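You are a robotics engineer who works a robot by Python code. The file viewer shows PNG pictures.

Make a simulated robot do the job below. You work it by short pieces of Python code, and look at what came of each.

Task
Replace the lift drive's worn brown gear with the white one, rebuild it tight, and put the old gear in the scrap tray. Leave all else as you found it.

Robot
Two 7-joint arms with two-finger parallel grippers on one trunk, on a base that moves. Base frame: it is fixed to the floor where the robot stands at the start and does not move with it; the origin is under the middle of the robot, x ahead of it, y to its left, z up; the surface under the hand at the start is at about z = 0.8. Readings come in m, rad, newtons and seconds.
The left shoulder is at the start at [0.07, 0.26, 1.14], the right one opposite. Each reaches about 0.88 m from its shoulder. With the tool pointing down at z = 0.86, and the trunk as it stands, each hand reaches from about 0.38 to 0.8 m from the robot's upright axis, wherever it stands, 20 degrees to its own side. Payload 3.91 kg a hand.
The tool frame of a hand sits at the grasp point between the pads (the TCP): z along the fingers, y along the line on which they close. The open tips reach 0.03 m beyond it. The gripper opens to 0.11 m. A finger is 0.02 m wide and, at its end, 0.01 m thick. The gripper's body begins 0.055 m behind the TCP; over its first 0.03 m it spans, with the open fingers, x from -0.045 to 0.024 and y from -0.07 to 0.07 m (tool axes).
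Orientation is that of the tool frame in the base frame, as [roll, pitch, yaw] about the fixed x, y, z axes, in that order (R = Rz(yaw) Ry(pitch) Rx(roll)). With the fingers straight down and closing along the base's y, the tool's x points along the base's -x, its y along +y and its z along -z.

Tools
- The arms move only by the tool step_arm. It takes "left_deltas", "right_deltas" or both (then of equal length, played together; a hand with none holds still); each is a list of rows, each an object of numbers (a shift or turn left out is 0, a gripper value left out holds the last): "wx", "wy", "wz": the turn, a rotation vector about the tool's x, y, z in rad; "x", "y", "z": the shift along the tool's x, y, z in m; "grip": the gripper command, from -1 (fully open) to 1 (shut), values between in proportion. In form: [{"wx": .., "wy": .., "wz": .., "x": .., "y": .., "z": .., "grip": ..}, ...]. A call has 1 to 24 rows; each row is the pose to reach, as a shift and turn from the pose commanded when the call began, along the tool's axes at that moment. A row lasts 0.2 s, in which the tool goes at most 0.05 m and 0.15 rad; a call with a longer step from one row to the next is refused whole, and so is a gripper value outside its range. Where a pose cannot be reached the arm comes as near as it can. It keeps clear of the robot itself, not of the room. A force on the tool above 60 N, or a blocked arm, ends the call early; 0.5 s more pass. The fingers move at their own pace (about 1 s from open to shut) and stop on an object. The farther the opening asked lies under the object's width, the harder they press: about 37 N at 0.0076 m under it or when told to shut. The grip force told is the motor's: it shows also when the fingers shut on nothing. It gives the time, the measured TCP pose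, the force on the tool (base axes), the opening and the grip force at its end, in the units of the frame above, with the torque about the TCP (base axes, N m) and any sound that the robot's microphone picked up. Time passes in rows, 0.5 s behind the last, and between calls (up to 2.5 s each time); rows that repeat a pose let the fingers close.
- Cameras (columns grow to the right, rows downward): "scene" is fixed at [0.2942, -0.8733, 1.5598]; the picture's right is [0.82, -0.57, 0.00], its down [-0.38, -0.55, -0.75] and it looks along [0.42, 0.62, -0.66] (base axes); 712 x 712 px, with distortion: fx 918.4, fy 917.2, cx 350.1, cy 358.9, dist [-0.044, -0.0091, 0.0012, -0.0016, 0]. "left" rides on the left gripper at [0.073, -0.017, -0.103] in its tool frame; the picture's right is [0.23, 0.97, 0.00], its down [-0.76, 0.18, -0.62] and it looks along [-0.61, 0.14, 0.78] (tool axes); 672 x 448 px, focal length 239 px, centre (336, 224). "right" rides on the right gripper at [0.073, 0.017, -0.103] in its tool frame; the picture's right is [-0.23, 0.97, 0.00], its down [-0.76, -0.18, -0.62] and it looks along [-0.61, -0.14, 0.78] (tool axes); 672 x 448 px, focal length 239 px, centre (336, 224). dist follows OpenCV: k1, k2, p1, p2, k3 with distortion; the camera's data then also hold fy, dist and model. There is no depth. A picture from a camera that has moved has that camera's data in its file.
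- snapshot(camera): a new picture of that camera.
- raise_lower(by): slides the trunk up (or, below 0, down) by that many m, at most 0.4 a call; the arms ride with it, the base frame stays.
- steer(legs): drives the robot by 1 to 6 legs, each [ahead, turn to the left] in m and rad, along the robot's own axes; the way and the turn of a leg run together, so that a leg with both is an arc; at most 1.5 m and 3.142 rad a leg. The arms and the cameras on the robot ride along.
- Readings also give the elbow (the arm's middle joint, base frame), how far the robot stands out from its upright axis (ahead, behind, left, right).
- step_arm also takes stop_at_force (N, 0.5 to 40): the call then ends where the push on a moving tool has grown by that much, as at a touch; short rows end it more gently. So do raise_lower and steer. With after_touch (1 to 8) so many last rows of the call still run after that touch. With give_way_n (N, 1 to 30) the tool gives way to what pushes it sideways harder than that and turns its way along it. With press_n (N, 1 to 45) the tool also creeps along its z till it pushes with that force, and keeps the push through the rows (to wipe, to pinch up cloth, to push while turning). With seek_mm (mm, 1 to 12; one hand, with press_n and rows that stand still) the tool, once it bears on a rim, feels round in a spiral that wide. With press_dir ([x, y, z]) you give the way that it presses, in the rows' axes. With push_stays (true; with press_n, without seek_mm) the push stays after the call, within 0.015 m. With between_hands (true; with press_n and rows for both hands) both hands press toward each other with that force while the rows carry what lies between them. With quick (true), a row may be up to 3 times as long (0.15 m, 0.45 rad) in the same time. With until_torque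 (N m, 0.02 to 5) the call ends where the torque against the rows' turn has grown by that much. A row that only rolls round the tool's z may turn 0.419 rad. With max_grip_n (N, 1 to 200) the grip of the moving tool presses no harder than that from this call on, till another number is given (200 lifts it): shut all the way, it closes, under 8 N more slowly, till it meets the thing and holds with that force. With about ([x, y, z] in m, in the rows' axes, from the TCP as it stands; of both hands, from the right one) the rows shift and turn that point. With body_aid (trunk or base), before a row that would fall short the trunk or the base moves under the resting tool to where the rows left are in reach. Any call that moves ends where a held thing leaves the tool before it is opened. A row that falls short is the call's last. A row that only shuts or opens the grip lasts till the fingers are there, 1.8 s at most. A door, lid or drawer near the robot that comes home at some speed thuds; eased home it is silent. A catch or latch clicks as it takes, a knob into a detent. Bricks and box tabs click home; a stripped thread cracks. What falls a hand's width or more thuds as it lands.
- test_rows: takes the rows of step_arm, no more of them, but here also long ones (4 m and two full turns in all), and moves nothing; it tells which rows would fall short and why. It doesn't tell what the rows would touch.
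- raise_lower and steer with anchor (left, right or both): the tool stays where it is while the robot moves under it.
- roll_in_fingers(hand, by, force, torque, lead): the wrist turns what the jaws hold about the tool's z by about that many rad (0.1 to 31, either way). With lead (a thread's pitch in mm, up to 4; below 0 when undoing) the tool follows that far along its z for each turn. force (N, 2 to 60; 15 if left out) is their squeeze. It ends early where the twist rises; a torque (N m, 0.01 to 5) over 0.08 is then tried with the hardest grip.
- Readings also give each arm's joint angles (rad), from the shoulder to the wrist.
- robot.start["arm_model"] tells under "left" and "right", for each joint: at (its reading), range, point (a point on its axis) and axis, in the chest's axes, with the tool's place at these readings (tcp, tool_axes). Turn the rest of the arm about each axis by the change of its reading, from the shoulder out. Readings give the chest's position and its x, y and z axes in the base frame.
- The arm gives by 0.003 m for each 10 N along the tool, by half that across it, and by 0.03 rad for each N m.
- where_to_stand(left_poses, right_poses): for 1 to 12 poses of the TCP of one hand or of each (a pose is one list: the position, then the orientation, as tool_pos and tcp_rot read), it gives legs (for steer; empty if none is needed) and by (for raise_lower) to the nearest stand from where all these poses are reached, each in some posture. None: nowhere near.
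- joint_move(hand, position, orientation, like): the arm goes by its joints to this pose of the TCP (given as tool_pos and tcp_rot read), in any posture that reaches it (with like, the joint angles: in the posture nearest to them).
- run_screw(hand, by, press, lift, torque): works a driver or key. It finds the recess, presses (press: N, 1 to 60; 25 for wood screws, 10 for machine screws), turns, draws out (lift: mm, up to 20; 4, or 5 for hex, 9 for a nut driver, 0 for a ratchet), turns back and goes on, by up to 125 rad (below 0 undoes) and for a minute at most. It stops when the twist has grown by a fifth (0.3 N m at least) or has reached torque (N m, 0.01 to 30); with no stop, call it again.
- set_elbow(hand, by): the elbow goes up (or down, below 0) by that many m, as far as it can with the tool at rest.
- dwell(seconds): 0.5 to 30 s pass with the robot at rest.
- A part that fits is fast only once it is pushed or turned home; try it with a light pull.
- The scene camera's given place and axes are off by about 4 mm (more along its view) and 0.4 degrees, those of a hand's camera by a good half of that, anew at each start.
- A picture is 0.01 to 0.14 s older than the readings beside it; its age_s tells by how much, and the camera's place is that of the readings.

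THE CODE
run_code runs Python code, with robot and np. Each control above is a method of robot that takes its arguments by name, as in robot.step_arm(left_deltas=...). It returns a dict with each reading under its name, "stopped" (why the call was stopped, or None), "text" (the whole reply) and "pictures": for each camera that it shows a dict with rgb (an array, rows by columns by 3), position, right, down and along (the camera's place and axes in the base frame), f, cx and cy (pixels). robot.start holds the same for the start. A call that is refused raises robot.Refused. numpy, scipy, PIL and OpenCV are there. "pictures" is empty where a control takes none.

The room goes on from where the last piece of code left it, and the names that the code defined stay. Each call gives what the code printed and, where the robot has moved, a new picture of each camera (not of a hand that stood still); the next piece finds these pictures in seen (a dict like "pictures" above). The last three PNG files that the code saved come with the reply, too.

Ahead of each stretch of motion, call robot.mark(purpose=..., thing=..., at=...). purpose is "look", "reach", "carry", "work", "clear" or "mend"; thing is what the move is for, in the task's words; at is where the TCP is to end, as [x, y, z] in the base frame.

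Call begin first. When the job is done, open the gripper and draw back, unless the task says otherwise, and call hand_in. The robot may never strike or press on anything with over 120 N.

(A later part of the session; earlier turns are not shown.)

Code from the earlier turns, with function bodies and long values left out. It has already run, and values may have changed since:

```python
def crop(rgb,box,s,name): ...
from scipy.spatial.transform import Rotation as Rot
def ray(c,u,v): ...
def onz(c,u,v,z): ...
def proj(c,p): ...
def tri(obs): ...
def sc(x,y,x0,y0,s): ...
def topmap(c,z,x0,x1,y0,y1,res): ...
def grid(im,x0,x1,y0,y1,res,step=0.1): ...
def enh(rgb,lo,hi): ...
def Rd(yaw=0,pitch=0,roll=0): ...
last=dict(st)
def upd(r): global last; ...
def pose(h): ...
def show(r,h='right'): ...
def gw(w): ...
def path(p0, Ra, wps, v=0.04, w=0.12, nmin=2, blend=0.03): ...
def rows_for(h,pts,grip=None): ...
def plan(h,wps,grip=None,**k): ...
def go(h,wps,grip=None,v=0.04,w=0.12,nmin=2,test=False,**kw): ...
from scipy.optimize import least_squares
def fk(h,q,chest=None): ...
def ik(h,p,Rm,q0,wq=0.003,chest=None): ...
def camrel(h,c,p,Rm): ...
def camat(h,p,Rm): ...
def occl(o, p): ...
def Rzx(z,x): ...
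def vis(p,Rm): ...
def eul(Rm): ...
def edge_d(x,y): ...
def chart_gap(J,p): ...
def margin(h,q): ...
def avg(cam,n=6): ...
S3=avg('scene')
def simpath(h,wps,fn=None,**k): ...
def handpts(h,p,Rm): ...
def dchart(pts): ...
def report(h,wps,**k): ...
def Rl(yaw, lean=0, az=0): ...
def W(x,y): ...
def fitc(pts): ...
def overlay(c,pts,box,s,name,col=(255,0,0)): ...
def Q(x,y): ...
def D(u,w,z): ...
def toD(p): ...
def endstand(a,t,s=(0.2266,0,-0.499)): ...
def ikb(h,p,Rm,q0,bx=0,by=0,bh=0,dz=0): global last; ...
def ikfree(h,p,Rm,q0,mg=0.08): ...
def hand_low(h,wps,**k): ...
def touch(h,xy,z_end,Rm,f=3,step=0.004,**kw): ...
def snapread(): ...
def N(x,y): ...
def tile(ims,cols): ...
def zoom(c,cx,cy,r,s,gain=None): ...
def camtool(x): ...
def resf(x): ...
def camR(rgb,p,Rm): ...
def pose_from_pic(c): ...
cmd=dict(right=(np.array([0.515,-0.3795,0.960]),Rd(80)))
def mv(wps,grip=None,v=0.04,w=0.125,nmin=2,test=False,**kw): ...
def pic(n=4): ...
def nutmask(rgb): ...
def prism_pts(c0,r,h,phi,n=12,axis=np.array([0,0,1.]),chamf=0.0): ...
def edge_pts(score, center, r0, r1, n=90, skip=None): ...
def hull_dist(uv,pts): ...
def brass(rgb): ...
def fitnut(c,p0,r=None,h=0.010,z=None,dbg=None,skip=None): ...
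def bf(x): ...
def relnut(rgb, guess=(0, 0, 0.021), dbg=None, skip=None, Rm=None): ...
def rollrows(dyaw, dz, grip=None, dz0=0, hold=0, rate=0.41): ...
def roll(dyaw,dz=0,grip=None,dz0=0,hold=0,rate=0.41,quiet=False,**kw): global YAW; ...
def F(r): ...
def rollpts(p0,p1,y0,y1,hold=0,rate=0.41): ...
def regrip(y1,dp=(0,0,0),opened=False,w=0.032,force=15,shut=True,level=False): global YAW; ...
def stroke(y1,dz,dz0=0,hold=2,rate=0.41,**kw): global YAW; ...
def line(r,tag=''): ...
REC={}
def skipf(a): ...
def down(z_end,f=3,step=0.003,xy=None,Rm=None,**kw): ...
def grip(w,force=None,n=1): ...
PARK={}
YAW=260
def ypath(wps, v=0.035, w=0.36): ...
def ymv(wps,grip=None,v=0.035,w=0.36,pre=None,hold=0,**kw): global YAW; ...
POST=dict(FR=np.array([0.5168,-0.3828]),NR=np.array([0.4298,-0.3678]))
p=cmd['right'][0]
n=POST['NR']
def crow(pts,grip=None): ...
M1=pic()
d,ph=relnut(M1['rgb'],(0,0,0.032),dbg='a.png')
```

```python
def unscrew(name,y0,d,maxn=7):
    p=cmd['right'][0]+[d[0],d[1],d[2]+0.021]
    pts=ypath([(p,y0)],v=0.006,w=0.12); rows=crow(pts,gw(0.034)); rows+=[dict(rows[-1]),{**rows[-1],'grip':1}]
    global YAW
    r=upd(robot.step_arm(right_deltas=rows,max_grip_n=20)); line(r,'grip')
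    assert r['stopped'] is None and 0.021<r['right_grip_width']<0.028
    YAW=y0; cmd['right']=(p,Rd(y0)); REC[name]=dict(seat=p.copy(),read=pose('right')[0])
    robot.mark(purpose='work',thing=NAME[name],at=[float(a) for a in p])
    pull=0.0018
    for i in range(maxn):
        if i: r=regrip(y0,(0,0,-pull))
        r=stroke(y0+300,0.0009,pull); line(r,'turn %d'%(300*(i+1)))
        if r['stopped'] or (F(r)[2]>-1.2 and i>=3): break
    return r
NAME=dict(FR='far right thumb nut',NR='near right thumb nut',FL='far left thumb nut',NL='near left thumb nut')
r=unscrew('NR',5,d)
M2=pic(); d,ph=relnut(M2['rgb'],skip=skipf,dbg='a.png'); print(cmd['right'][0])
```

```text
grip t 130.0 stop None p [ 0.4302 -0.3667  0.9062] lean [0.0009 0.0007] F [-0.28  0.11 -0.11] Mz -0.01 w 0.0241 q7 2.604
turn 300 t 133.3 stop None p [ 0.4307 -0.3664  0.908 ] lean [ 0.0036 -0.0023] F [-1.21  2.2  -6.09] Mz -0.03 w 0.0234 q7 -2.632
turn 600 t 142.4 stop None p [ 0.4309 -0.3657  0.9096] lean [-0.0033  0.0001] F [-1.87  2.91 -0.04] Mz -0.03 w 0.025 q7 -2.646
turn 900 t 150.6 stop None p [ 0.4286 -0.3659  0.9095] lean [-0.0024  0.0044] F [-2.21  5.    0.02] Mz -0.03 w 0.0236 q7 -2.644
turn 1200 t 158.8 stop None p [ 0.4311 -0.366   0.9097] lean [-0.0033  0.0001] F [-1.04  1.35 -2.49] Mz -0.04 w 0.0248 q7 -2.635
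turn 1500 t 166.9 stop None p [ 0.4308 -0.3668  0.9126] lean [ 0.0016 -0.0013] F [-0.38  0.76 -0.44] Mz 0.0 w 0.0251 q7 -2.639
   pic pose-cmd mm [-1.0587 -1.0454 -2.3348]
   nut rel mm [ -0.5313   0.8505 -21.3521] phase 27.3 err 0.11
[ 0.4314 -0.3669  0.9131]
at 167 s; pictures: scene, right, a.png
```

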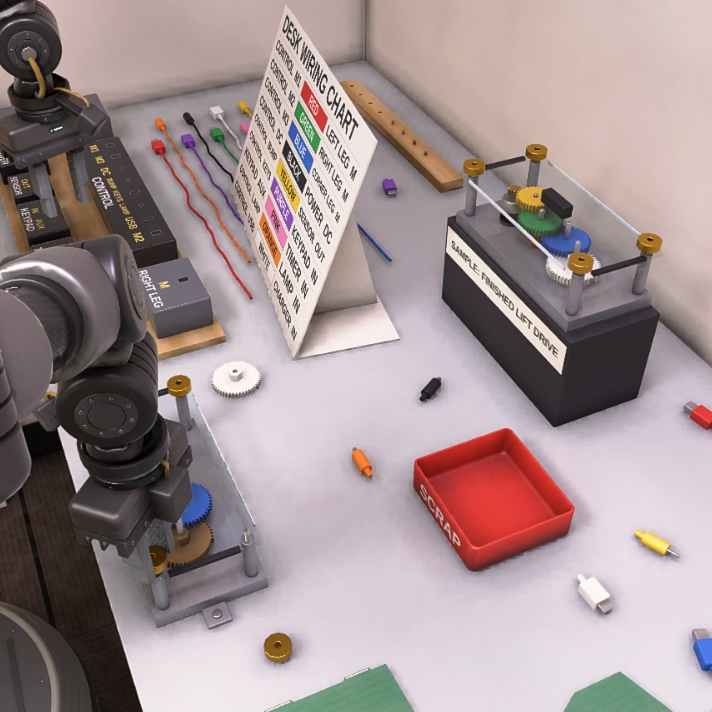

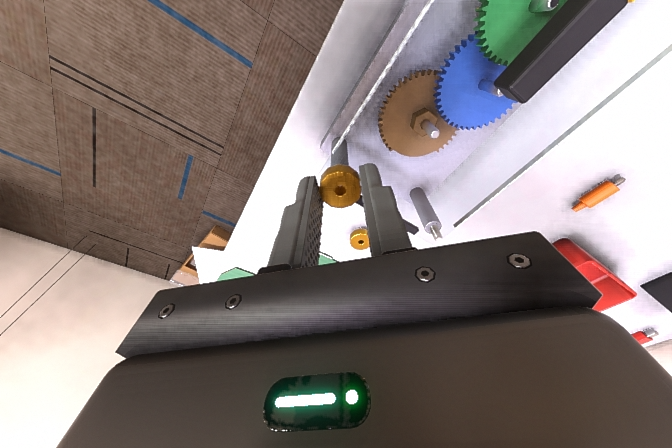

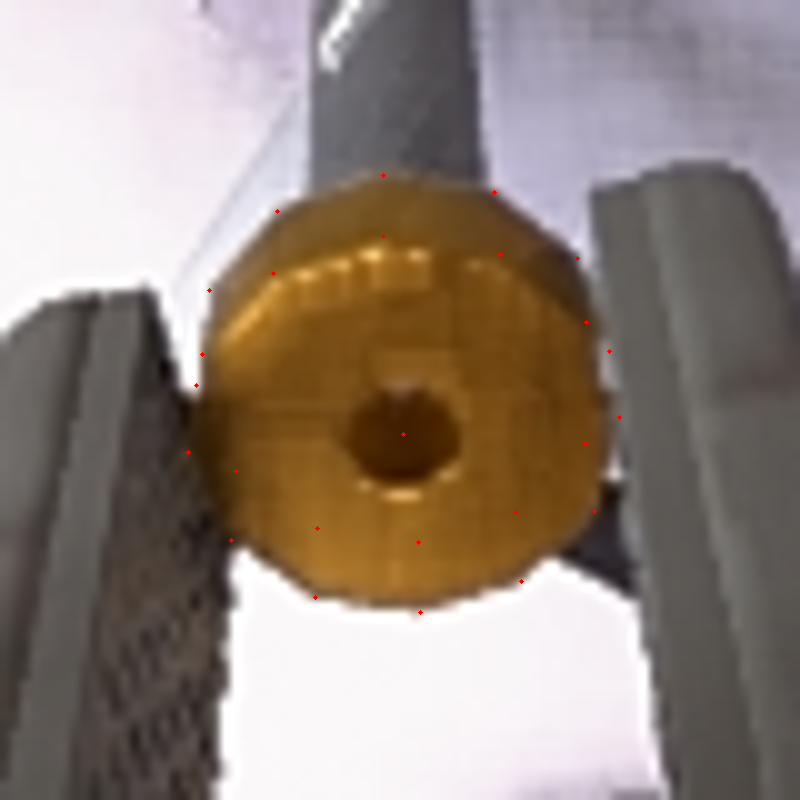

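```python
REC['NR'].update(cmd=cmd['right'][0].copy(),rel=d)
PARK['NR']=D(-.045,-.19,0.8);q=PARK['NR']
robot.mark(purpose='carry',thing=NAME['NR'],at=[q[0],q[1],0.835])
p=cmd['right'][0]
r=mv([(p+[0,0,0.016],None)],v=0.005,stop_at_force=4)
M3=pic(2); d2,_=relnut(M3['rgb'],skip=skipf)
if abs(d2[2]-d[2])<0.002:
    r=ymv([([q[0]+0.003,q[1]+0.02,0.927],275),([q[0],q[1],0.885],260),([q[0],q[1],0.843],260)],v=0.03,w=0.125)
    r=down(0.831)
    M4=pic(2)
```

```text
t 168.3 stop None | p [ 0.4314 -0.3674  0.9295] yaw -54.8 z [-0.0004 -0.0039 -1.    ] F [0.2, -0.1, -0.4] M [0.03, 0.02, 0.01] w 0.0251 gf 12.8
   read-cmd mm [-0.0477 -0.4885  0.3549]
   pic pose-cmd mm [ 1.3648 -2.23   -1.5387]
   nut rel mm [ -0.5253   0.8068 -21.4332] phase 27.0 err 0.09
mv t 170.6 stop None p [ 0.4123 -0.449   0.8428] lean [-0.0029 -0.0015] F [-0.1 -0.5 -0.4] Mz -0.02 w 0.0251 q7 -2.176
   read-cmd mm [-1.3905 -0.7007 -0.2   ]
down t 172.2 stop stopped in row 5 (right hand): the force on the tool changed by as much as was asked; the commanded pose now lies on the row's line, as far along as the tool got p [ 0.4132 -0.4496  0.8354] lean [-0.0009 -0.0019] F [0.2 0.6 1. ] Mz 0.0 w 0.0251 q7 -2.185
   pic pose-cmd mm [ 1.6752 -2.6006 -0.9157]
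at 172 s; pictures: scene, right
```

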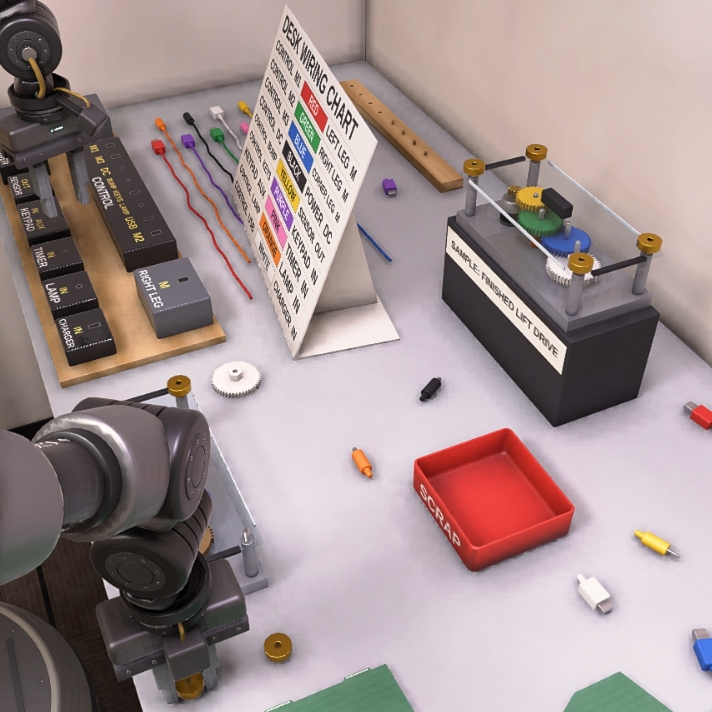

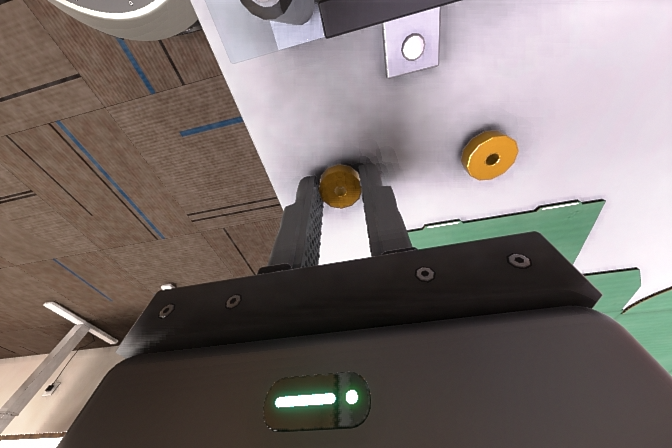

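```python
robot.mark(purpose='clear',thing=NAME['NR'],at=[0.42,-0.45,0.99])
p=cmd['right'][0]
r=ymv([(p+[0,0,0.04],260),([0.42,-0.45,0.99],225)],pre=gw(0.038),grip=gw(0.038),v=0.04,w=0.125)
q0=np.array(last['right_joint angles']);print(q0)
POST['NL']=np.array([0.4675,-0.156]);POST['FL']=np.array([0.5545,-0.171])
for tgt,yw in (([0.4675,-0.17,0.99],25),([0.5545,-0.18,0.99],15)):
    q1,e=ik('right',np.array(tgt),Rd(yw),[1.9,0.35,-1.6,2.2,-1.35,0.3,2.4]);print(q1,e)
    for t in np.linspace(0,1,9):
        pp,Rm,J=fk('right',q0+(q1-q0)*t);print('  ',pp,Rm[:,2],'low %.3f'%handpts('right',pp,Rm)[:,2].min(),'elb',J[3])
```

```text
mv t 174.8 stop None p [ 0.4198 -0.4494  0.9893] lean [ 0.0011 -0.0011] F [-0.1  0.5 -0.4] Mz 0.0 w 0.0382 q7 -1.559
   read-cmd mm [-0.2  0.6 -0.7]
[-0.586  2.201  0.579  2.15  -1.189  0.365 -1.559]
[ 1.9633  0.3901 -1.6246  2.2411 -1.4161  0.3433  2.7983] 7.293015725105866e-06
   [ 0.4197 -0.4509  0.9904] [ 0.0017 -0.0019 -1.    ] low 0.960 elb [ 0.2065 -0.5442  1.3223]
   [ 0.3737 -0.4947  0.9859] [ 0.0934  0.0988 -0.9907] low 0.952 elb [ 0.1159 -0.5751  1.2833]
   [ 0.3546 -0.4872  0.9535] [ 0.1783  0.265  -0.9476] low 0.912 elb [ 0.0686 -0.5939  1.2086]
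   [ 0.3715 -0.4377  0.9214] [ 0.22    0.4501 -0.8654] low 0.880 elb [ 0.0773 -0.6011  1.126 ]
   [ 0.4085 -0.3613  0.9114] [ 0.181   0.5991 -0.7799] low 0.880 elb [ 0.1378 -0.5956  1.0655]
   [ 0.441  -0.2773  0.9249] [ 0.0684  0.6561 -0.7516] low 0.899 elb [ 0.2301 -0.5751  1.0501]
   [ 0.4558 -0.2068  0.9478] [-0.0517  0.5777 -0.8146] low 0.911 elb [ 0.3256 -0.5369  1.0878]
   [ 0.4595 -0.1679  0.9677] [-0.0901  0.3495 -0.9326] low 0.928 elb [ 0.396  -0.4797  1.1702]
   [ 0.4675 -0.17    0.99  ] [-0.  0. -1.] low 0.960 elb [ 0.4218 -0.4045  1.2762]
[ 1.9669  0.3318 -1.7507  1.8634 -1.4161  0.3443  2.6294] 5.3505037824039265e-06
   [ 0.4197 -0.4509  0.9904] [ 0.0017 -0.0019 -1.    ] low 0.960 elb [ 0.2065 -0.5442  1.3223]
   [ 0.3781 -0.5072  0.9849] [ 0.1034  0.1006 -0.9895] low 0.951 elb [ 0.115  -0.5762  1.2804]
   [ 0.3615 -0.5106  0.9466] [ 0.1952  0.269  -0.9432] low 0.905 elb [ 0.0686 -0.595   1.2022]
   [ 0.3845 -0.4675  0.905 ] [ 0.2394  0.4581 -0.8561] low 0.864 elb [ 0.0805 -0.601   1.1169]
   [ 0.4333 -0.392   0.8864] [ 0.1975  0.6119 -0.7659] low 0.857 elb [ 0.1455 -0.593   1.0558]
   [ 0.4816 -0.3044  0.8961] [ 0.0772  0.6723 -0.7362] low 0.868 elb [ 0.2419 -0.5689  1.0421]
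   [ 0.5134 -0.2278  0.9215] [-0.0514  0.5932 -0.8034] low 0.882 elb [ 0.3394 -0.5264  1.083 ]
   [ 0.5329 -0.1829  0.9507] [-0.0935  0.359  -0.9287] low 0.909 elb [ 0.4092 -0.4647  1.1687]
   [ 0.5545 -0.18    0.99  ] [-0.  0. -1.] low 0.960 elb [ 0.4324 -0.3854  1.2761]
at 175 s; pictures: scene, right
```

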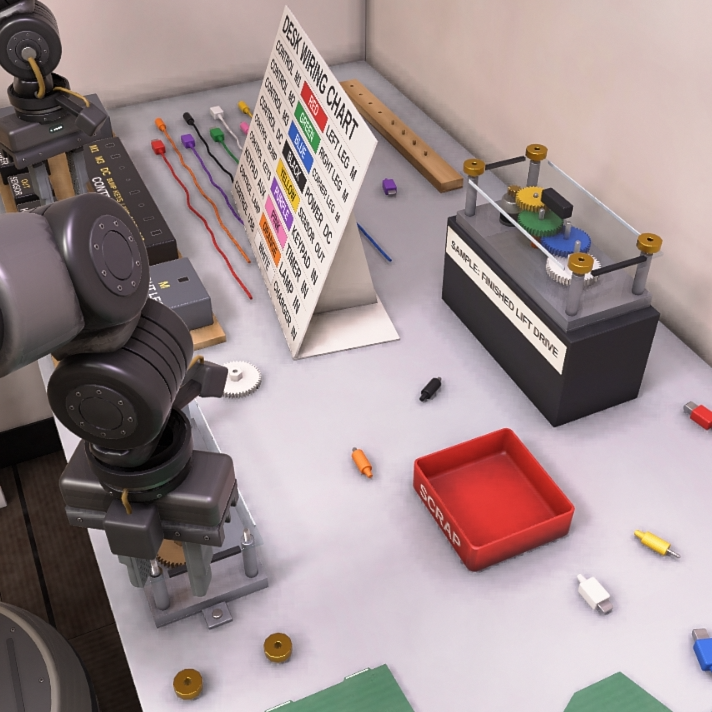

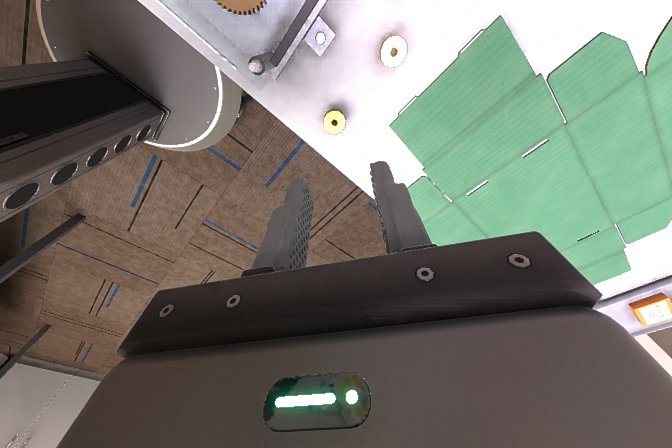

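```python
for tgt,yw,qq in (([0.4675,-0.19,1.04],40,[1.9,0.35,-1.6,2.2,-1.35,0.3,2.4]),([0.4675,-0.19,1.07],40,[1.9,0.35,-1.6,2.2,-1.35,0.3,2.4]),([0.46,-0.25,1.05],40,[1.9,0.55,-1.6,2.2,-1.35,0.3,2.4])):
    q1,e=ik('right',np.array(tgt),Rd(yw),qq);print(tgt,q1,e)
    for t in np.linspace(0,1,9)[1:]:
        pp,Rm,J=fk('right',q0+(q1-q0)*t);print('  ',pp,Rm[:,2],'low %.3f'%handpts('right',pp,Rm)[:,2].min())
```

```text
[0.4675, -0.19, 1.04] [ 2.098   0.4508 -1.6293  2.2127 -1.4161  0.482   2.4544] 3.472534850918012e-06
   [ 0.3752 -0.494   0.9929] [ 0.0996  0.1026 -0.9897] low 0.959
   [ 0.3574 -0.4876  0.9675] [ 0.1926  0.2736 -0.9424] low 0.926
   [ 0.3752 -0.4412  0.9422] [ 0.2389  0.4627 -0.8537] low 0.899
   [ 0.4125 -0.3694  0.9385] [ 0.1988  0.6132 -0.7644] low 0.902
   [ 0.4448 -0.2904  0.9575] [ 0.0822  0.6689 -0.7388] low 0.932
   [ 0.4597 -0.2241  0.9852] [-0.0402  0.5864 -0.809 ] low 0.954
   [ 0.4629 -0.1878  1.0107] [-0.0801  0.3529 -0.9322] low 0.973
   [ 0.4675 -0.19    1.04  ] [-0.  0. -1.] low 1.010
[0.4675, -0.19, 1.07] [ 2.1763  0.4509 -1.6338  2.1756 -1.4161  0.562   2.4203] 5.233629770023422e-06
   [ 0.3763 -0.4938  0.9964] [ 0.1053  0.1085 -0.9885] low 0.963
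   [ 0.36   -0.4874  0.9741] [ 0.2044  0.2862 -0.9361] low 0.932
   [ 0.3796 -0.4414  0.9526] [ 0.2526  0.4806 -0.8398] low 0.908
   [ 0.4181 -0.3701  0.9534] [ 0.2078  0.6334 -0.7454] low 0.917
   [ 0.4503 -0.2917  0.9769] [ 0.0837  0.6872 -0.7216] low 0.951
   [ 0.4641 -0.2257  1.0086] [-0.0429  0.5989 -0.7997] low 0.978
   [ 0.4657 -0.1891  1.0374] [-0.0814  0.3579 -0.9302] low 1.000
   [ 0.4675 -0.19    1.07  ] [-0.  0. -1.] low 1.040
[0.46, -0.25, 1.05] [ 2.1791  0.6053 -1.7222  2.2349 -1.4161  0.5144  2.3003] 6.284510037457025e-06
   [ 0.3736 -0.4954  0.9968] [ 0.0916  0.0871 -0.992 ] low 0.964
   [ 0.3518 -0.4929  0.9747] [ 0.1787  0.2449 -0.9529] low 0.934
   [ 0.3643 -0.4531  0.95  ] [ 0.2266  0.4238 -0.8769] low 0.906
   [ 0.3975 -0.3901  0.9436] [ 0.1974  0.5682 -0.7988] low 0.906
   [ 0.4294 -0.3217  0.9585] [ 0.0977  0.6235 -0.7757] low 0.930
   [ 0.4476 -0.2664  0.9841] [-0.0115  0.5481 -0.8363] low 0.954
   [ 0.4552 -0.2402  1.0126] [-0.0539  0.3301 -0.9424] low 0.976
   [ 0.46 -0.25  1.05] [-0.  0. -1.] low 1.020
at 175 s; pictures: none, as the robot has not moved
```

```python
robot.mark(purpose='reach',thing=NAME['NL'],at=[0.4675,-0.156,0.905])
r=upd(robot.joint_move(hand='right',position=[0.4675,-0.19,1.07],orientation=eul(Rd(40)),like=[2.176,0.451,-1.634,2.176,-1.40,0.562,2.42]));line(r)
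print(r['right_joint angles'],r['right_elbow'],r['chest position']);show(r)
```

```text
t 180.8 stop None p [ 0.4673 -0.1892  1.07  ] lean [0.0048 0.002 ] F [-1.5  0.5  0. ] Mz 0.04 w 0.0382 q7 2.431
[2.349, 0.428, -1.887, 2.187, -1.169, 0.583, 2.431] [0.344, -0.4048, 1.3812] [0.1017, 0.0451, 1.139]
t 180.8 stop None | p [ 0.4673 -0.1892  1.07  ] yaw 40.3 z [ 0.0048  0.002  -1.    ] F [-1.5, 0.5, 0.0] M [0.02, 0.01, 0.04] w 0.0382 gf 0.0
at 181 s; pictures: scene, right
```

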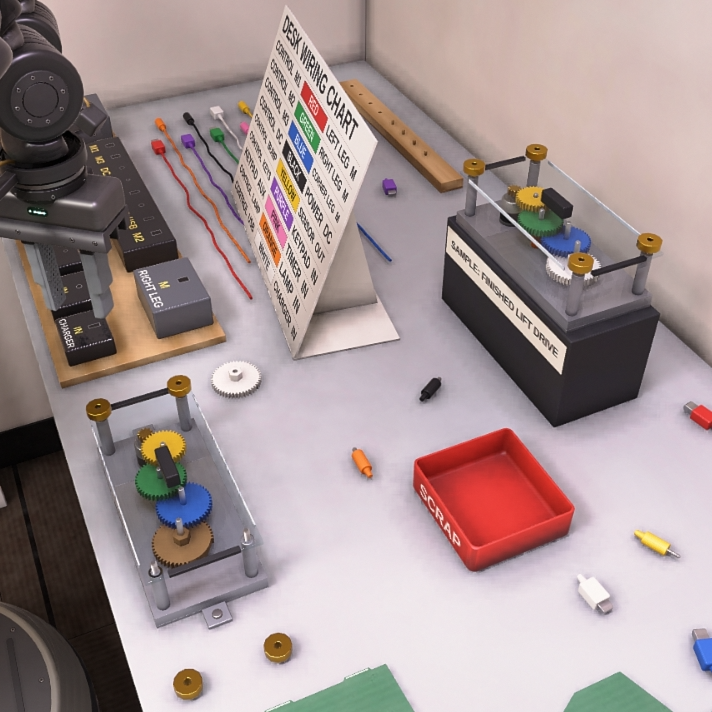

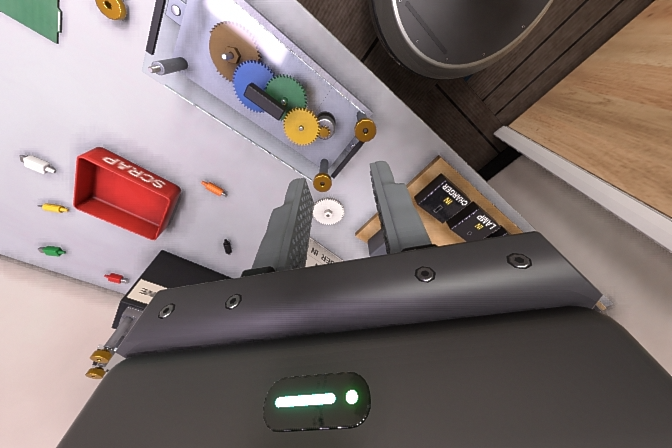

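```python
cmd['right']=(np.array([0.4675,-0.19,1.07]),Rd(40));YAW=40
H1=pic(); S7=avg('scene')
n=POST['NL']
r=ymv([([n[0],n[1],0.97],37),([n[0],n[1],0.917],35)],v=0.035,w=0.125,hold=1)
M1=pic(); d,ph=relnut(M1['rgb'],(0,0,0.032),dbg='a.png');print(r['right_joint angles'])
```

```text
pic pose-cmd mm [ 0.5917 -1.7301 -1.4706]
mv t 182.4 stop None p [ 0.4657 -0.1571  0.9155] lean [-0.0007  0.0027] F [ 0.2 -0.5  0.4] Mz -0.01 w 0.0382 q7 2.669
   read-cmd mm [-1.8 -1.1 -1.5]
   pic pose-cmd mm [-1.5634 -2.485  -0.9926]
   nut rel mm [  1.9692   2.7068 -31.3087] phase 20.0 err 0.11
[2.002, 0.286, -1.986, 2.248, -1.093, 0.152, 2.669]
at 182 s; pictures: scene, right, a.png
```

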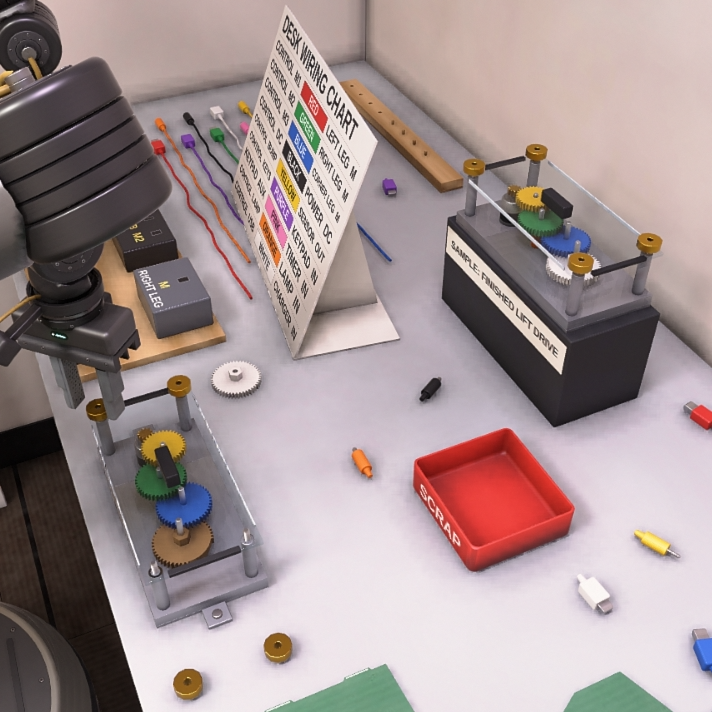

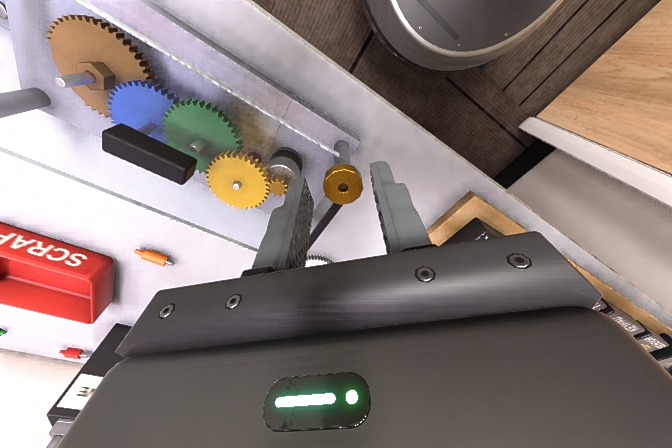

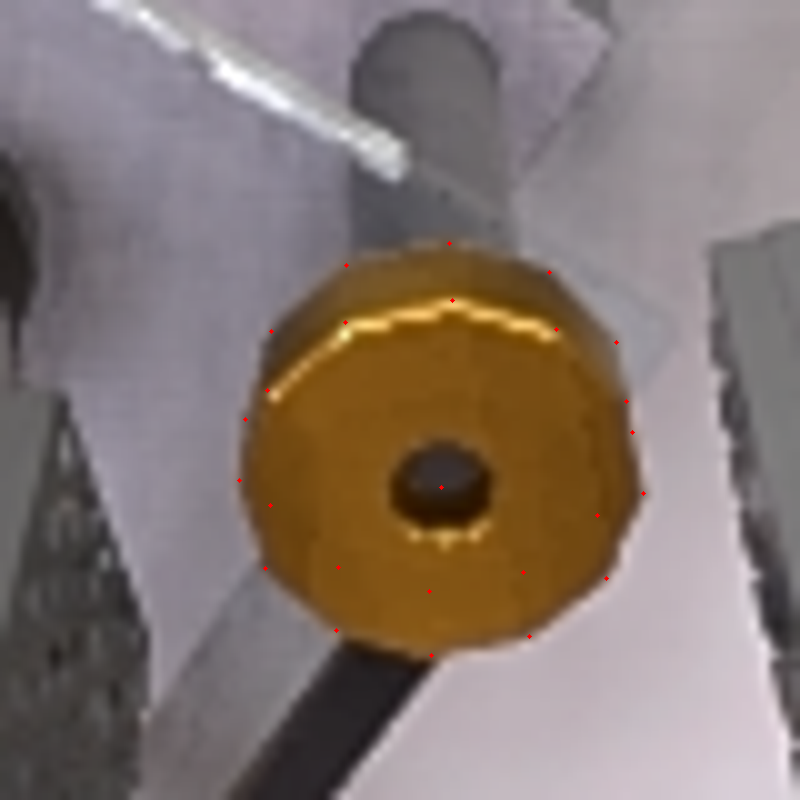

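```python
def unscrew(name,y0,d,n=5):
    global YAW
    p=cmd['right'][0]+[d[0],d[1],d[2]+0.021]
    pts=ypath([(p,y0)],v=0.006,w=0.12); rows=crow(pts,gw(0.034)); rows+=[dict(rows[-1]),{**rows[-1],'grip':1}]
    r=upd(robot.step_arm(right_deltas=rows,max_grip_n=20)); line(r,'grip')
    assert r['stopped'] is None and 0.021<r['right_grip_width']<0.028
    YAW=y0; cmd['right']=(p,Rd(y0)); REC[name]=dict(seat=p.copy(),read=pose('right')[0])
    G=pic(2); REC[name]['seatrel']=relnut(G['rgb'],skip=skipf)[0]
    robot.mark(purpose='work',thing=NAME[name],at=[float(a) for a in p])
    pull=0
    for i in range(n):
        if i: r=regrip(y0,(0,0,-pull))
        pull=0.0018 if i==n-1 else 0.0005
        r=stroke(y0+300,0.0009,pull,hold=2 if i==n-1 else 0); line(r,'turn %d'%(300*(i+1)))
        assert r['stopped'] is None
    return r
def liftnut(name):
    M=pic(2); d,_=relnut(M['rgb'],skip=skipf); REC[name].update(cmd=cmd['right'][0].copy(),rel=d)
    q=PARK[name]; robot.mark(purpose='carry',thing=NAME[name],at=[q[0],q[1],0.835])
    r=mv([(cmd['right'][0]+[0,0,0.016],None)],v=0.005,stop_at_force=4)
    M=pic(2); d2,_=relnut(M['rgb'],skip=skipf); assert abs(d2[2]-d[2])<0.002
PARK['NL']=D(-.04,.185,0.8);PARK['FL']=D(.04,.185,0.8)
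r=unscrew('NL',35,d)
liftnut('NL')
```

```text
grip t 184.3 stop None p [ 0.4689 -0.1522  0.9064] lean [-0.0007  0.0027] F [ 0.06 -0.12  0.1 ] Mz 0.0 w 0.0253 q7 2.662
   pic pose-cmd mm [ 0.1585 -1.2085 -0.4726]
   nut rel mm [ -1.711   -1.1684 -20.7574] phase 19.5 err 0.12
turn 300 t 187.5 stop None p [ 0.4696 -0.155   0.9074] lean [-0.0001 -0.005 ] F [-0.1 -3.6  0.1] Mz -0.03 w 0.0253 q7 -2.569
turn 600 t 196.0 stop None p [ 0.4696 -0.1549  0.9088] lean [ 0.0012 -0.0045] F [ 0.2 -3.  -1.1] Mz -0.03 w 0.0238 q7 -2.567
turn 900 t 203.8 stop None p [ 0.4708 -0.1543  0.9098] lean [-0.0019 -0.0042] F [-2.3 -1.9  0.5] Mz -0.01 w 0.0249 q7 -2.569
turn 1200 t 212.1 stop None p [ 0.4682 -0.1539  0.9107] lean [-0.0065 -0.0021] F [-6.4  0.2 -2.7] Mz -0.03 w 0.0236 q7 -2.569
turn 1500 t 221.3 stop None p [ 0.47   -0.1537  0.9123] lean [-0.0019 -0.0042] F [-1.53 -1.98  1.03] Mz 0.0 w 0.0252 q7 -2.571
   pic pose-cmd mm [ 1.3003 -1.6428 -1.3578]
   nut rel mm [ -1.7541   0.8161 -22.3852] phase 28.6 err 0.11
t 222.8 stop None | p [ 0.469  -0.1528  0.9298] yaw -24.9 z [ 0.0002 -0.0019 -1.    ] F [1.1, 0.3, 0.2] M [-0.06, 0.0, -0.02] w 0.0252 gf 12.5
   read-cmd mm [-0.4692  0.4932  0.8087]
   pic pose-cmd mm [ 0.9956 -0.4795  0.0182]
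   nut rel mm [ -1.945    1.0219 -21.9901] phase 28.3 err 0.07
at 223 s; pictures: scene, right
```

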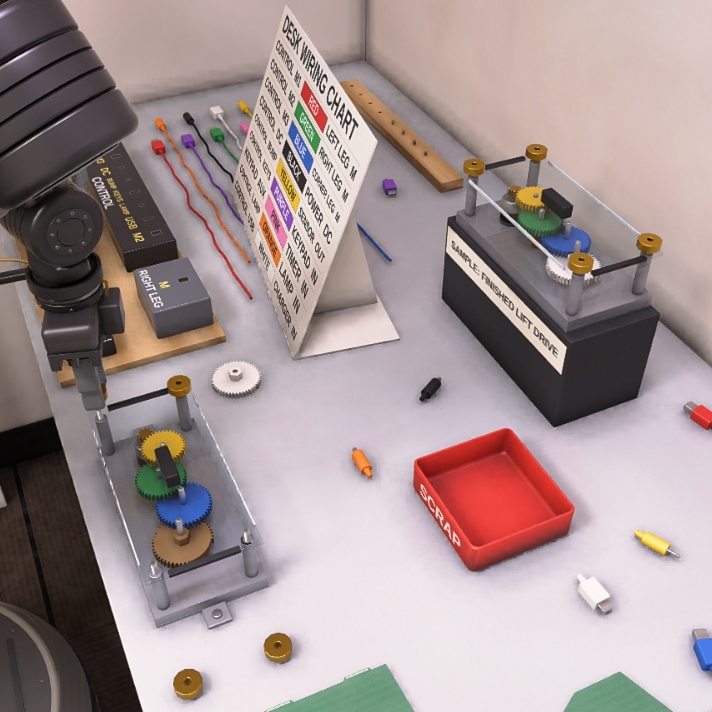

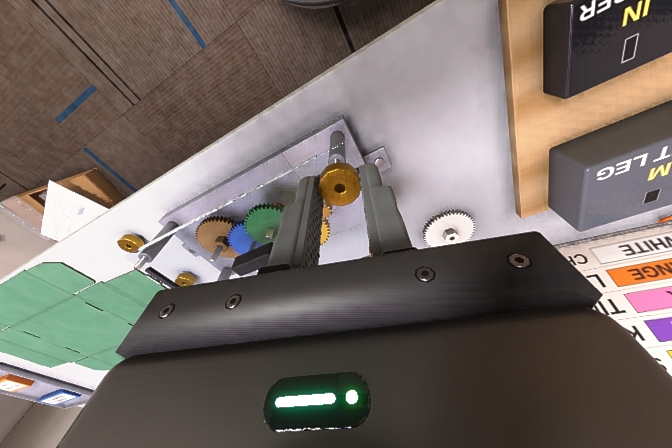

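```python
def world(c=None):
    # best guess of the true TCP place: reading and picture pose together
    c=avg('right',1) if c is None else c
    return 0.6*pose('right')[0]+0.4*pose_from_pic(c)[0]
def setnut(name,yaw=260):
    q=PARK[name];p=cmd['right'][0]
    r=ymv([(np.r_[p[:2]+0.75*(q[:2]-p[:2]),0.927],YAW+0.6*(yaw-YAW)),([q[0],q[1],0.885],yaw),([q[0],q[1],0.843],yaw)],v=0.03,w=0.125)
    r=down(0.830); assert r['stopped'] is not None
    REC[name]['parkz']=cmd['right'][0][2]
POST['NL']=np.array([0.4677,-0.1548]);POST['FL']=POST['NL']+POST['FR']-POST['NR'];print(POST)
setnut('NL')
p=cmd['right'][0];n=POST['FL']
robot.mark(purpose='reach',thing=NAME['FL'],at=[n[0],n[1],0.905])
r=ymv([(p+[0,0,0.035],260),([p[0]+0.005,p[1]-0.01,0.93],195),([n[0],n[1],0.942],50),([n[0],n[1],0.917],20)],pre=gw(0.038),grip=gw(0.038),hold=2,v=0.025,w=0.33,quick=True)
M1=pic(); d,ph=relnut(M1['rgb'],(0,0,0.032),dbg='a.png');print(r['right_joint angles'],world()+d)
```

```text
{'FR': array([ 0.5168, -0.3828]), 'NR': array([ 0.4298, -0.3678]), 'NL': array([ 0.4677, -0.1548]), 'FL': array([ 0.5547, -0.1698])}
mv t 225.9 stop None p [ 0.4827 -0.079   0.8433] lean [0.0037 0.0004] F [-0.2  0.1 -0.5] Mz -0.01 w 0.0252 q7 -1.206
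   read-cmd mm [-1.0326  0.8646  0.3   ]
down t 227.3 stop stopped in row 5 (right hand): the force on the tool changed by as much as was asked; the commanded pose now lies on the row's line, as far along as the tool got p [ 0.4839 -0.0792  0.8356] lean [ 0.0034 -0.0016] F [-0.3  1.  -0.7] Mz 0.0 w 0.0252 q7 -1.213
mv t 231.5 stop None p [ 0.5553 -0.1701  0.9166] lean [-0.0022  0.003 ] F [ 0.19 -0.12 -0.4 ] Mz -0.01 w 0.0377 q7 2.588
   read-cmd mm [ 0.6 -0.3 -0.4]
   pic pose-cmd mm [-0.2294 -1.6686 -0.5783]
   nut rel mm [ -0.2588  -0.2779 -31.8538] phase 20.6 err 0.13
[1.885, 0.291, -1.892, 1.874, -1.262, 0.222, 2.588] [ 0.5547 -0.1709  0.8847]
at 232 s; pictures: scene, right, a.png
```

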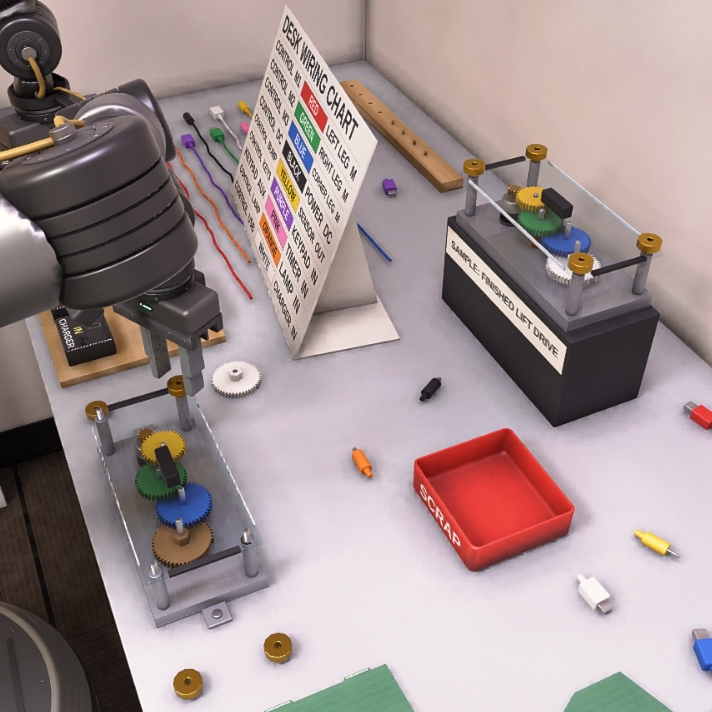

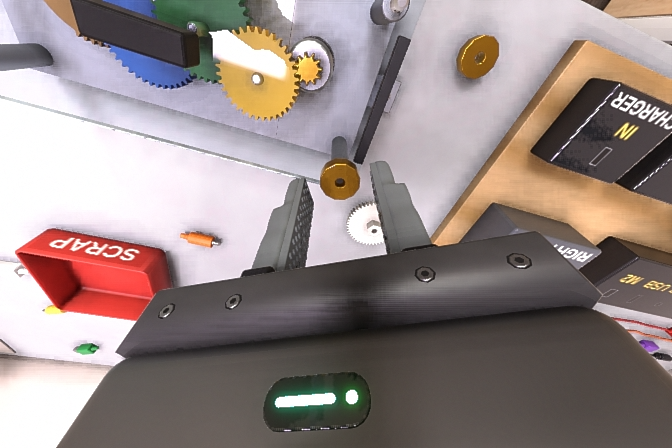

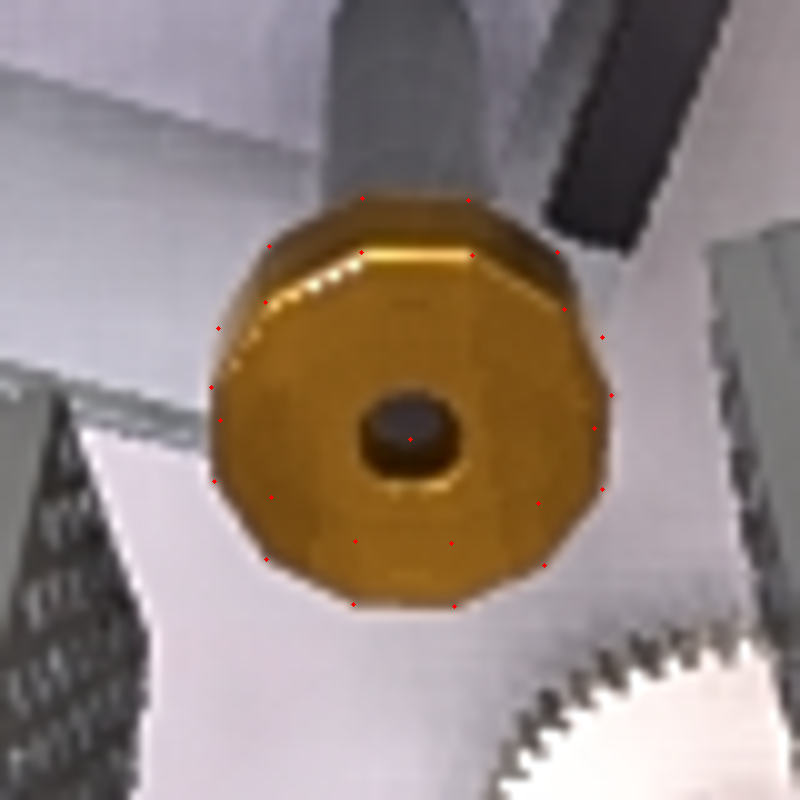

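```python
Y0=M1
r=unscrew('FL',20,d)
liftnut('FL')
setnut('FL')
def T1(x,y): return sc(x,y,210,60,8)
crop(H1['rgb'],(210,60,340,160),8,'a.png'); crop(S7['rgb'],(130,420,220,520),10,'b.png'); crop(Y0['rgb'],(50,0,350,140),4,'c.png')
```

```text
grip t 233.2 stop None p [ 0.5537 -0.1689  0.9048] lean [0.0001 0.0028] F [-0.55  0.12  0.07] Mz 0.0 w 0.0242 q7 2.594
   pic pose-cmd mm [-1.631  -1.3259  0.0744]
   nut rel mm [ -0.0427   0.0419 -20.245 ] phase 18.7 err 0.08
turn 300 t 236.6 stop None p [ 0.5555 -0.17    0.9067] lean [0.003  0.0035] F [-1.4  0.5  0.2] Mz 0.02 w 0.0235 q7 -2.569
turn 600 t 244.1 stop None p [ 0.5554 -0.1695  0.9067] lean [-0.0042  0.0043] F [ 1.7  3.1 -1.4] Mz -0.02 w 0.025 q7 -2.566
turn 900 t 251.9 stop None p [ 0.5558 -0.1702  0.9095] lean [-0.0019  0.0008] F [ 0.3 -0.4 -2.5] Mz 0.0 w 0.0246 q7 -2.571
turn 1200 t 260.3 stop None p [ 0.5558 -0.1702  0.91  ] lean [0.0004 0.0005] F [-1.6  0.9 -3.3] Mz -0.01 w 0.0236 q7 -2.559
turn 1500 t 268.7 stop None p [ 0.5532 -0.1702  0.9115] lean [-0.0005  0.0025] F [ 0.97  1.34 -0.35] Mz 0.01 w 0.0255 q7 -2.571
   pic pose-cmd mm [ 0.917  -0.9194 -0.5227]
   nut rel mm [ -0.4043   0.4009 -21.1219] phase 26.0 err 0.09
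t 270.0 stop None | p [ 0.5544 -0.1708  0.927 ] yaw -40.1 z [-0.0011  0.0017 -1.    ] F [0.8, 1.0, -0.7] M [0.02, 0.05, -0.03] w 0.0255 gf 13.5
   read-cmd mm [-0.0412 -0.7221 -1.4462]
   pic pose-cmd mm [ 0.777  -1.0231 -1.3656]
   nut rel mm [ -0.4976   0.4723 -20.9602] phase 25.0 err 0.11
mv t 272.7 stop None p [ 0.5631 -0.0937  0.8417] lean [-0.0008 -0.0009] F [-0.2 -0.6 -0.2] Mz 0.01 w 0.0255 q7 -1.473
   read-cmd mm [ 0.5828  0.0565 -1.3   ]
down t 274.2 stop stopped in row 5 (right hand): the force on the tool changed by as much as was asked; the commanded pose now lies on the row's line, as far along as the tool got p [ 0.565  -0.0928  0.8348] lean [-0.0008 -0.0009] F [-0.6  0.8 -0.2] Mz 0.03 w 0.0255 q7 -1.48
at 274 s; pictures: scene, right, a.png, b.png, c.png
```

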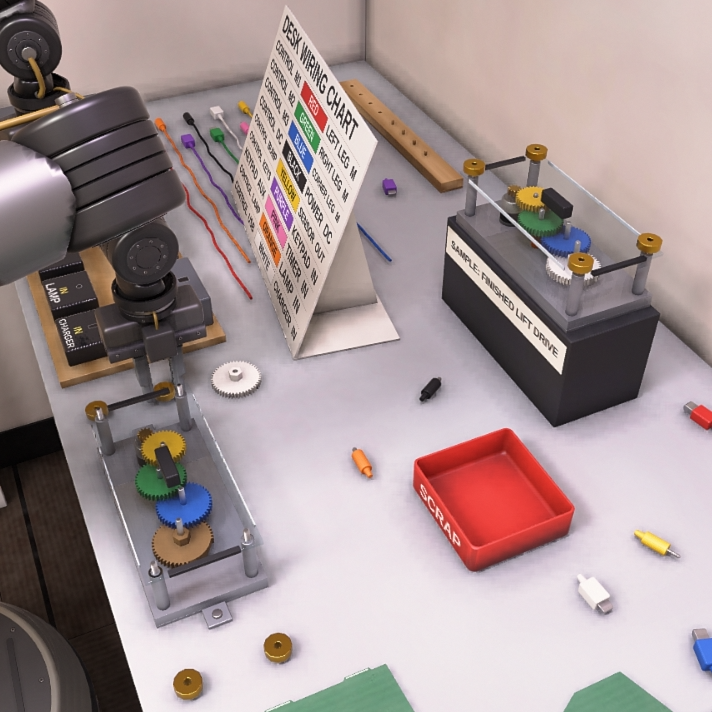

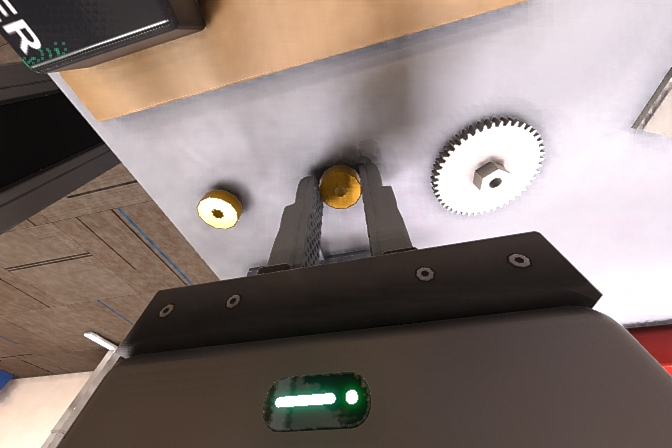

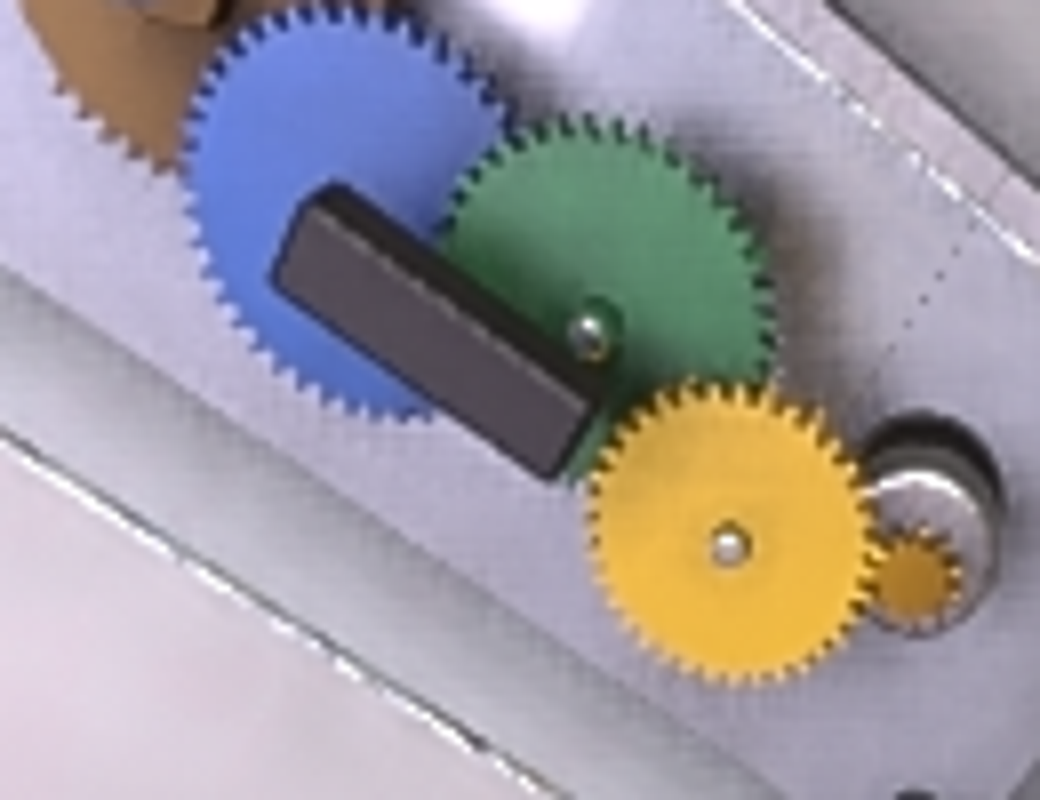

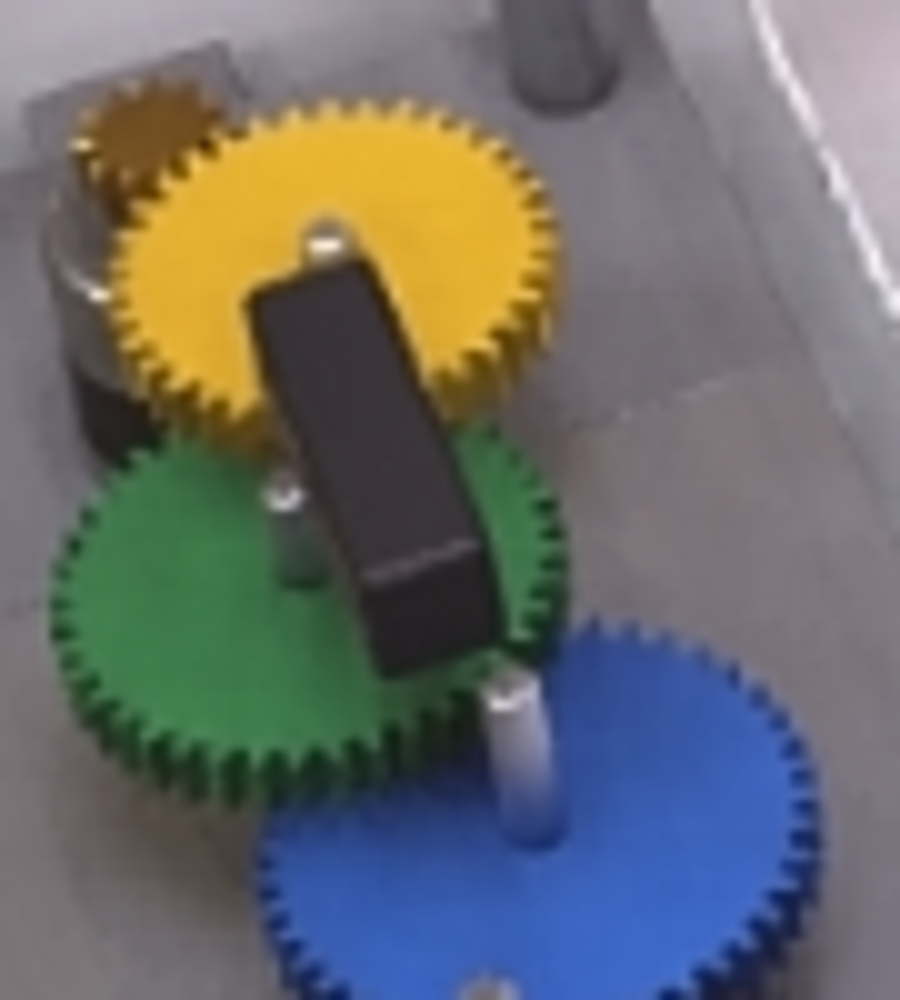

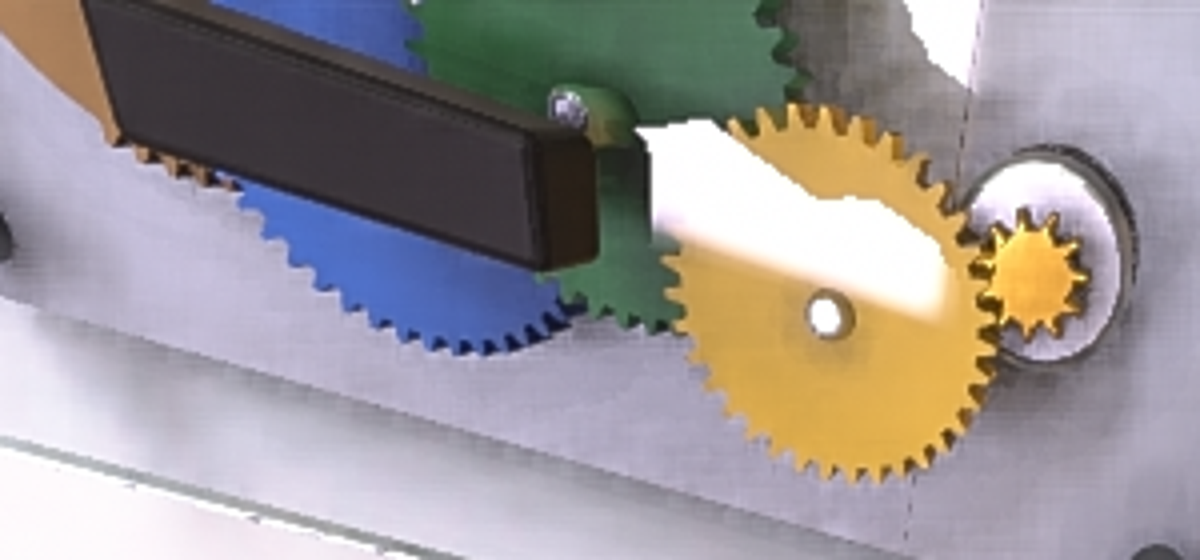

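```python
POST['FL']=np.array([0.5546,-0.1702])
kn=[(np.r_[POST[k],0.8848],Q(*px)) for k,px in dict(NL=(141,233),FL=(543,113),NR=(412,1002),FR=(878,838)).items()]
def Scam(x):
    Rr=Rot.from_rotvec(x[3:]).as_matrix();c=dict(S3);c['position']=S3['position']+x[:3]
    for k in('right','down','along'):c[k]=Rr@S3[k]
    return c
kn+=[(np.r_[PARK['FR'][:2],0.8135],(277.5,644.5)),(np.r_[PARK['NR'][:2],0.8135],(187.5,681))]
s=least_squares(lambda x:np.r_[np.concatenate([(proj(Scam(x),p)-uv)/(0.5 if i<4 else 1.5) for i,(p,uv) in enumerate(kn)]),x[:3]/0.004,x[3:]/0.007],np.zeros(6),x_scale=1e-3)
print(s.x*1000,s.fun[:12]);XS=s.x
def Sc(c): return {**Scam(XS),'rgb':c['rgb']}
DC=np.mean([POST[k] for k in POST],0);print(DC)
def U(x,y): return sc(x,y,130,420,10)
S7c=Sc(S7)
for a,b in(((248,297),(592,407)),((367,255),(550,478)),((365,582),(313,203)),((476,543),(270,277))):
    p,e=tri([(S7c,*U(*a)),(H1,*T1(*b))]);print(toD(p),e)
p,e=tri([(S7c,*U(385,678)),(H1,*T1(338,181))]);print('foot',toD(p),e)
for nm,a,b in(('yellow',(326,238),(730,546)),('green',(283,490),(589,330))):
    p,e=tri([(S7c,*U(*a)),(H1,*T1(*b))]);print(nm,p,toD(p),e)
```

```text
[ 1.6928 -1.6856 -0.3809  3.4083 -1.1212  1.4192] [-0.8119 -0.4409  0.2974  0.2284  0.2841  0.4936  0.5289  0.3435 -0.4986 -0.5161 -0.3799 -1.3697]
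[ 0.4922 -0.2689]
[-0.0065  0.0207  0.8866] [0.0003 0.0003]
[0.0055 0.0206 0.8872] [0.0007 0.0007]
[-0.0063 -0.0206  0.8865] [0.0003 0.0003]
[ 0.0047 -0.0213  0.8878] [0.0003 0.0003]
foot [-0.0065 -0.0212  0.873 ] [0.0004 0.0004]
yellow [ 0.506  -0.2232  0.8639] [0.0057 0.0474 0.8639] [0.0006 0.0006]
green [ 0.4868 -0.2529  0.8644] [-0.0081  0.0148  0.8644] [0.0007 0.0007]
at 274 s; pictures: none, as the robot has not moved
```

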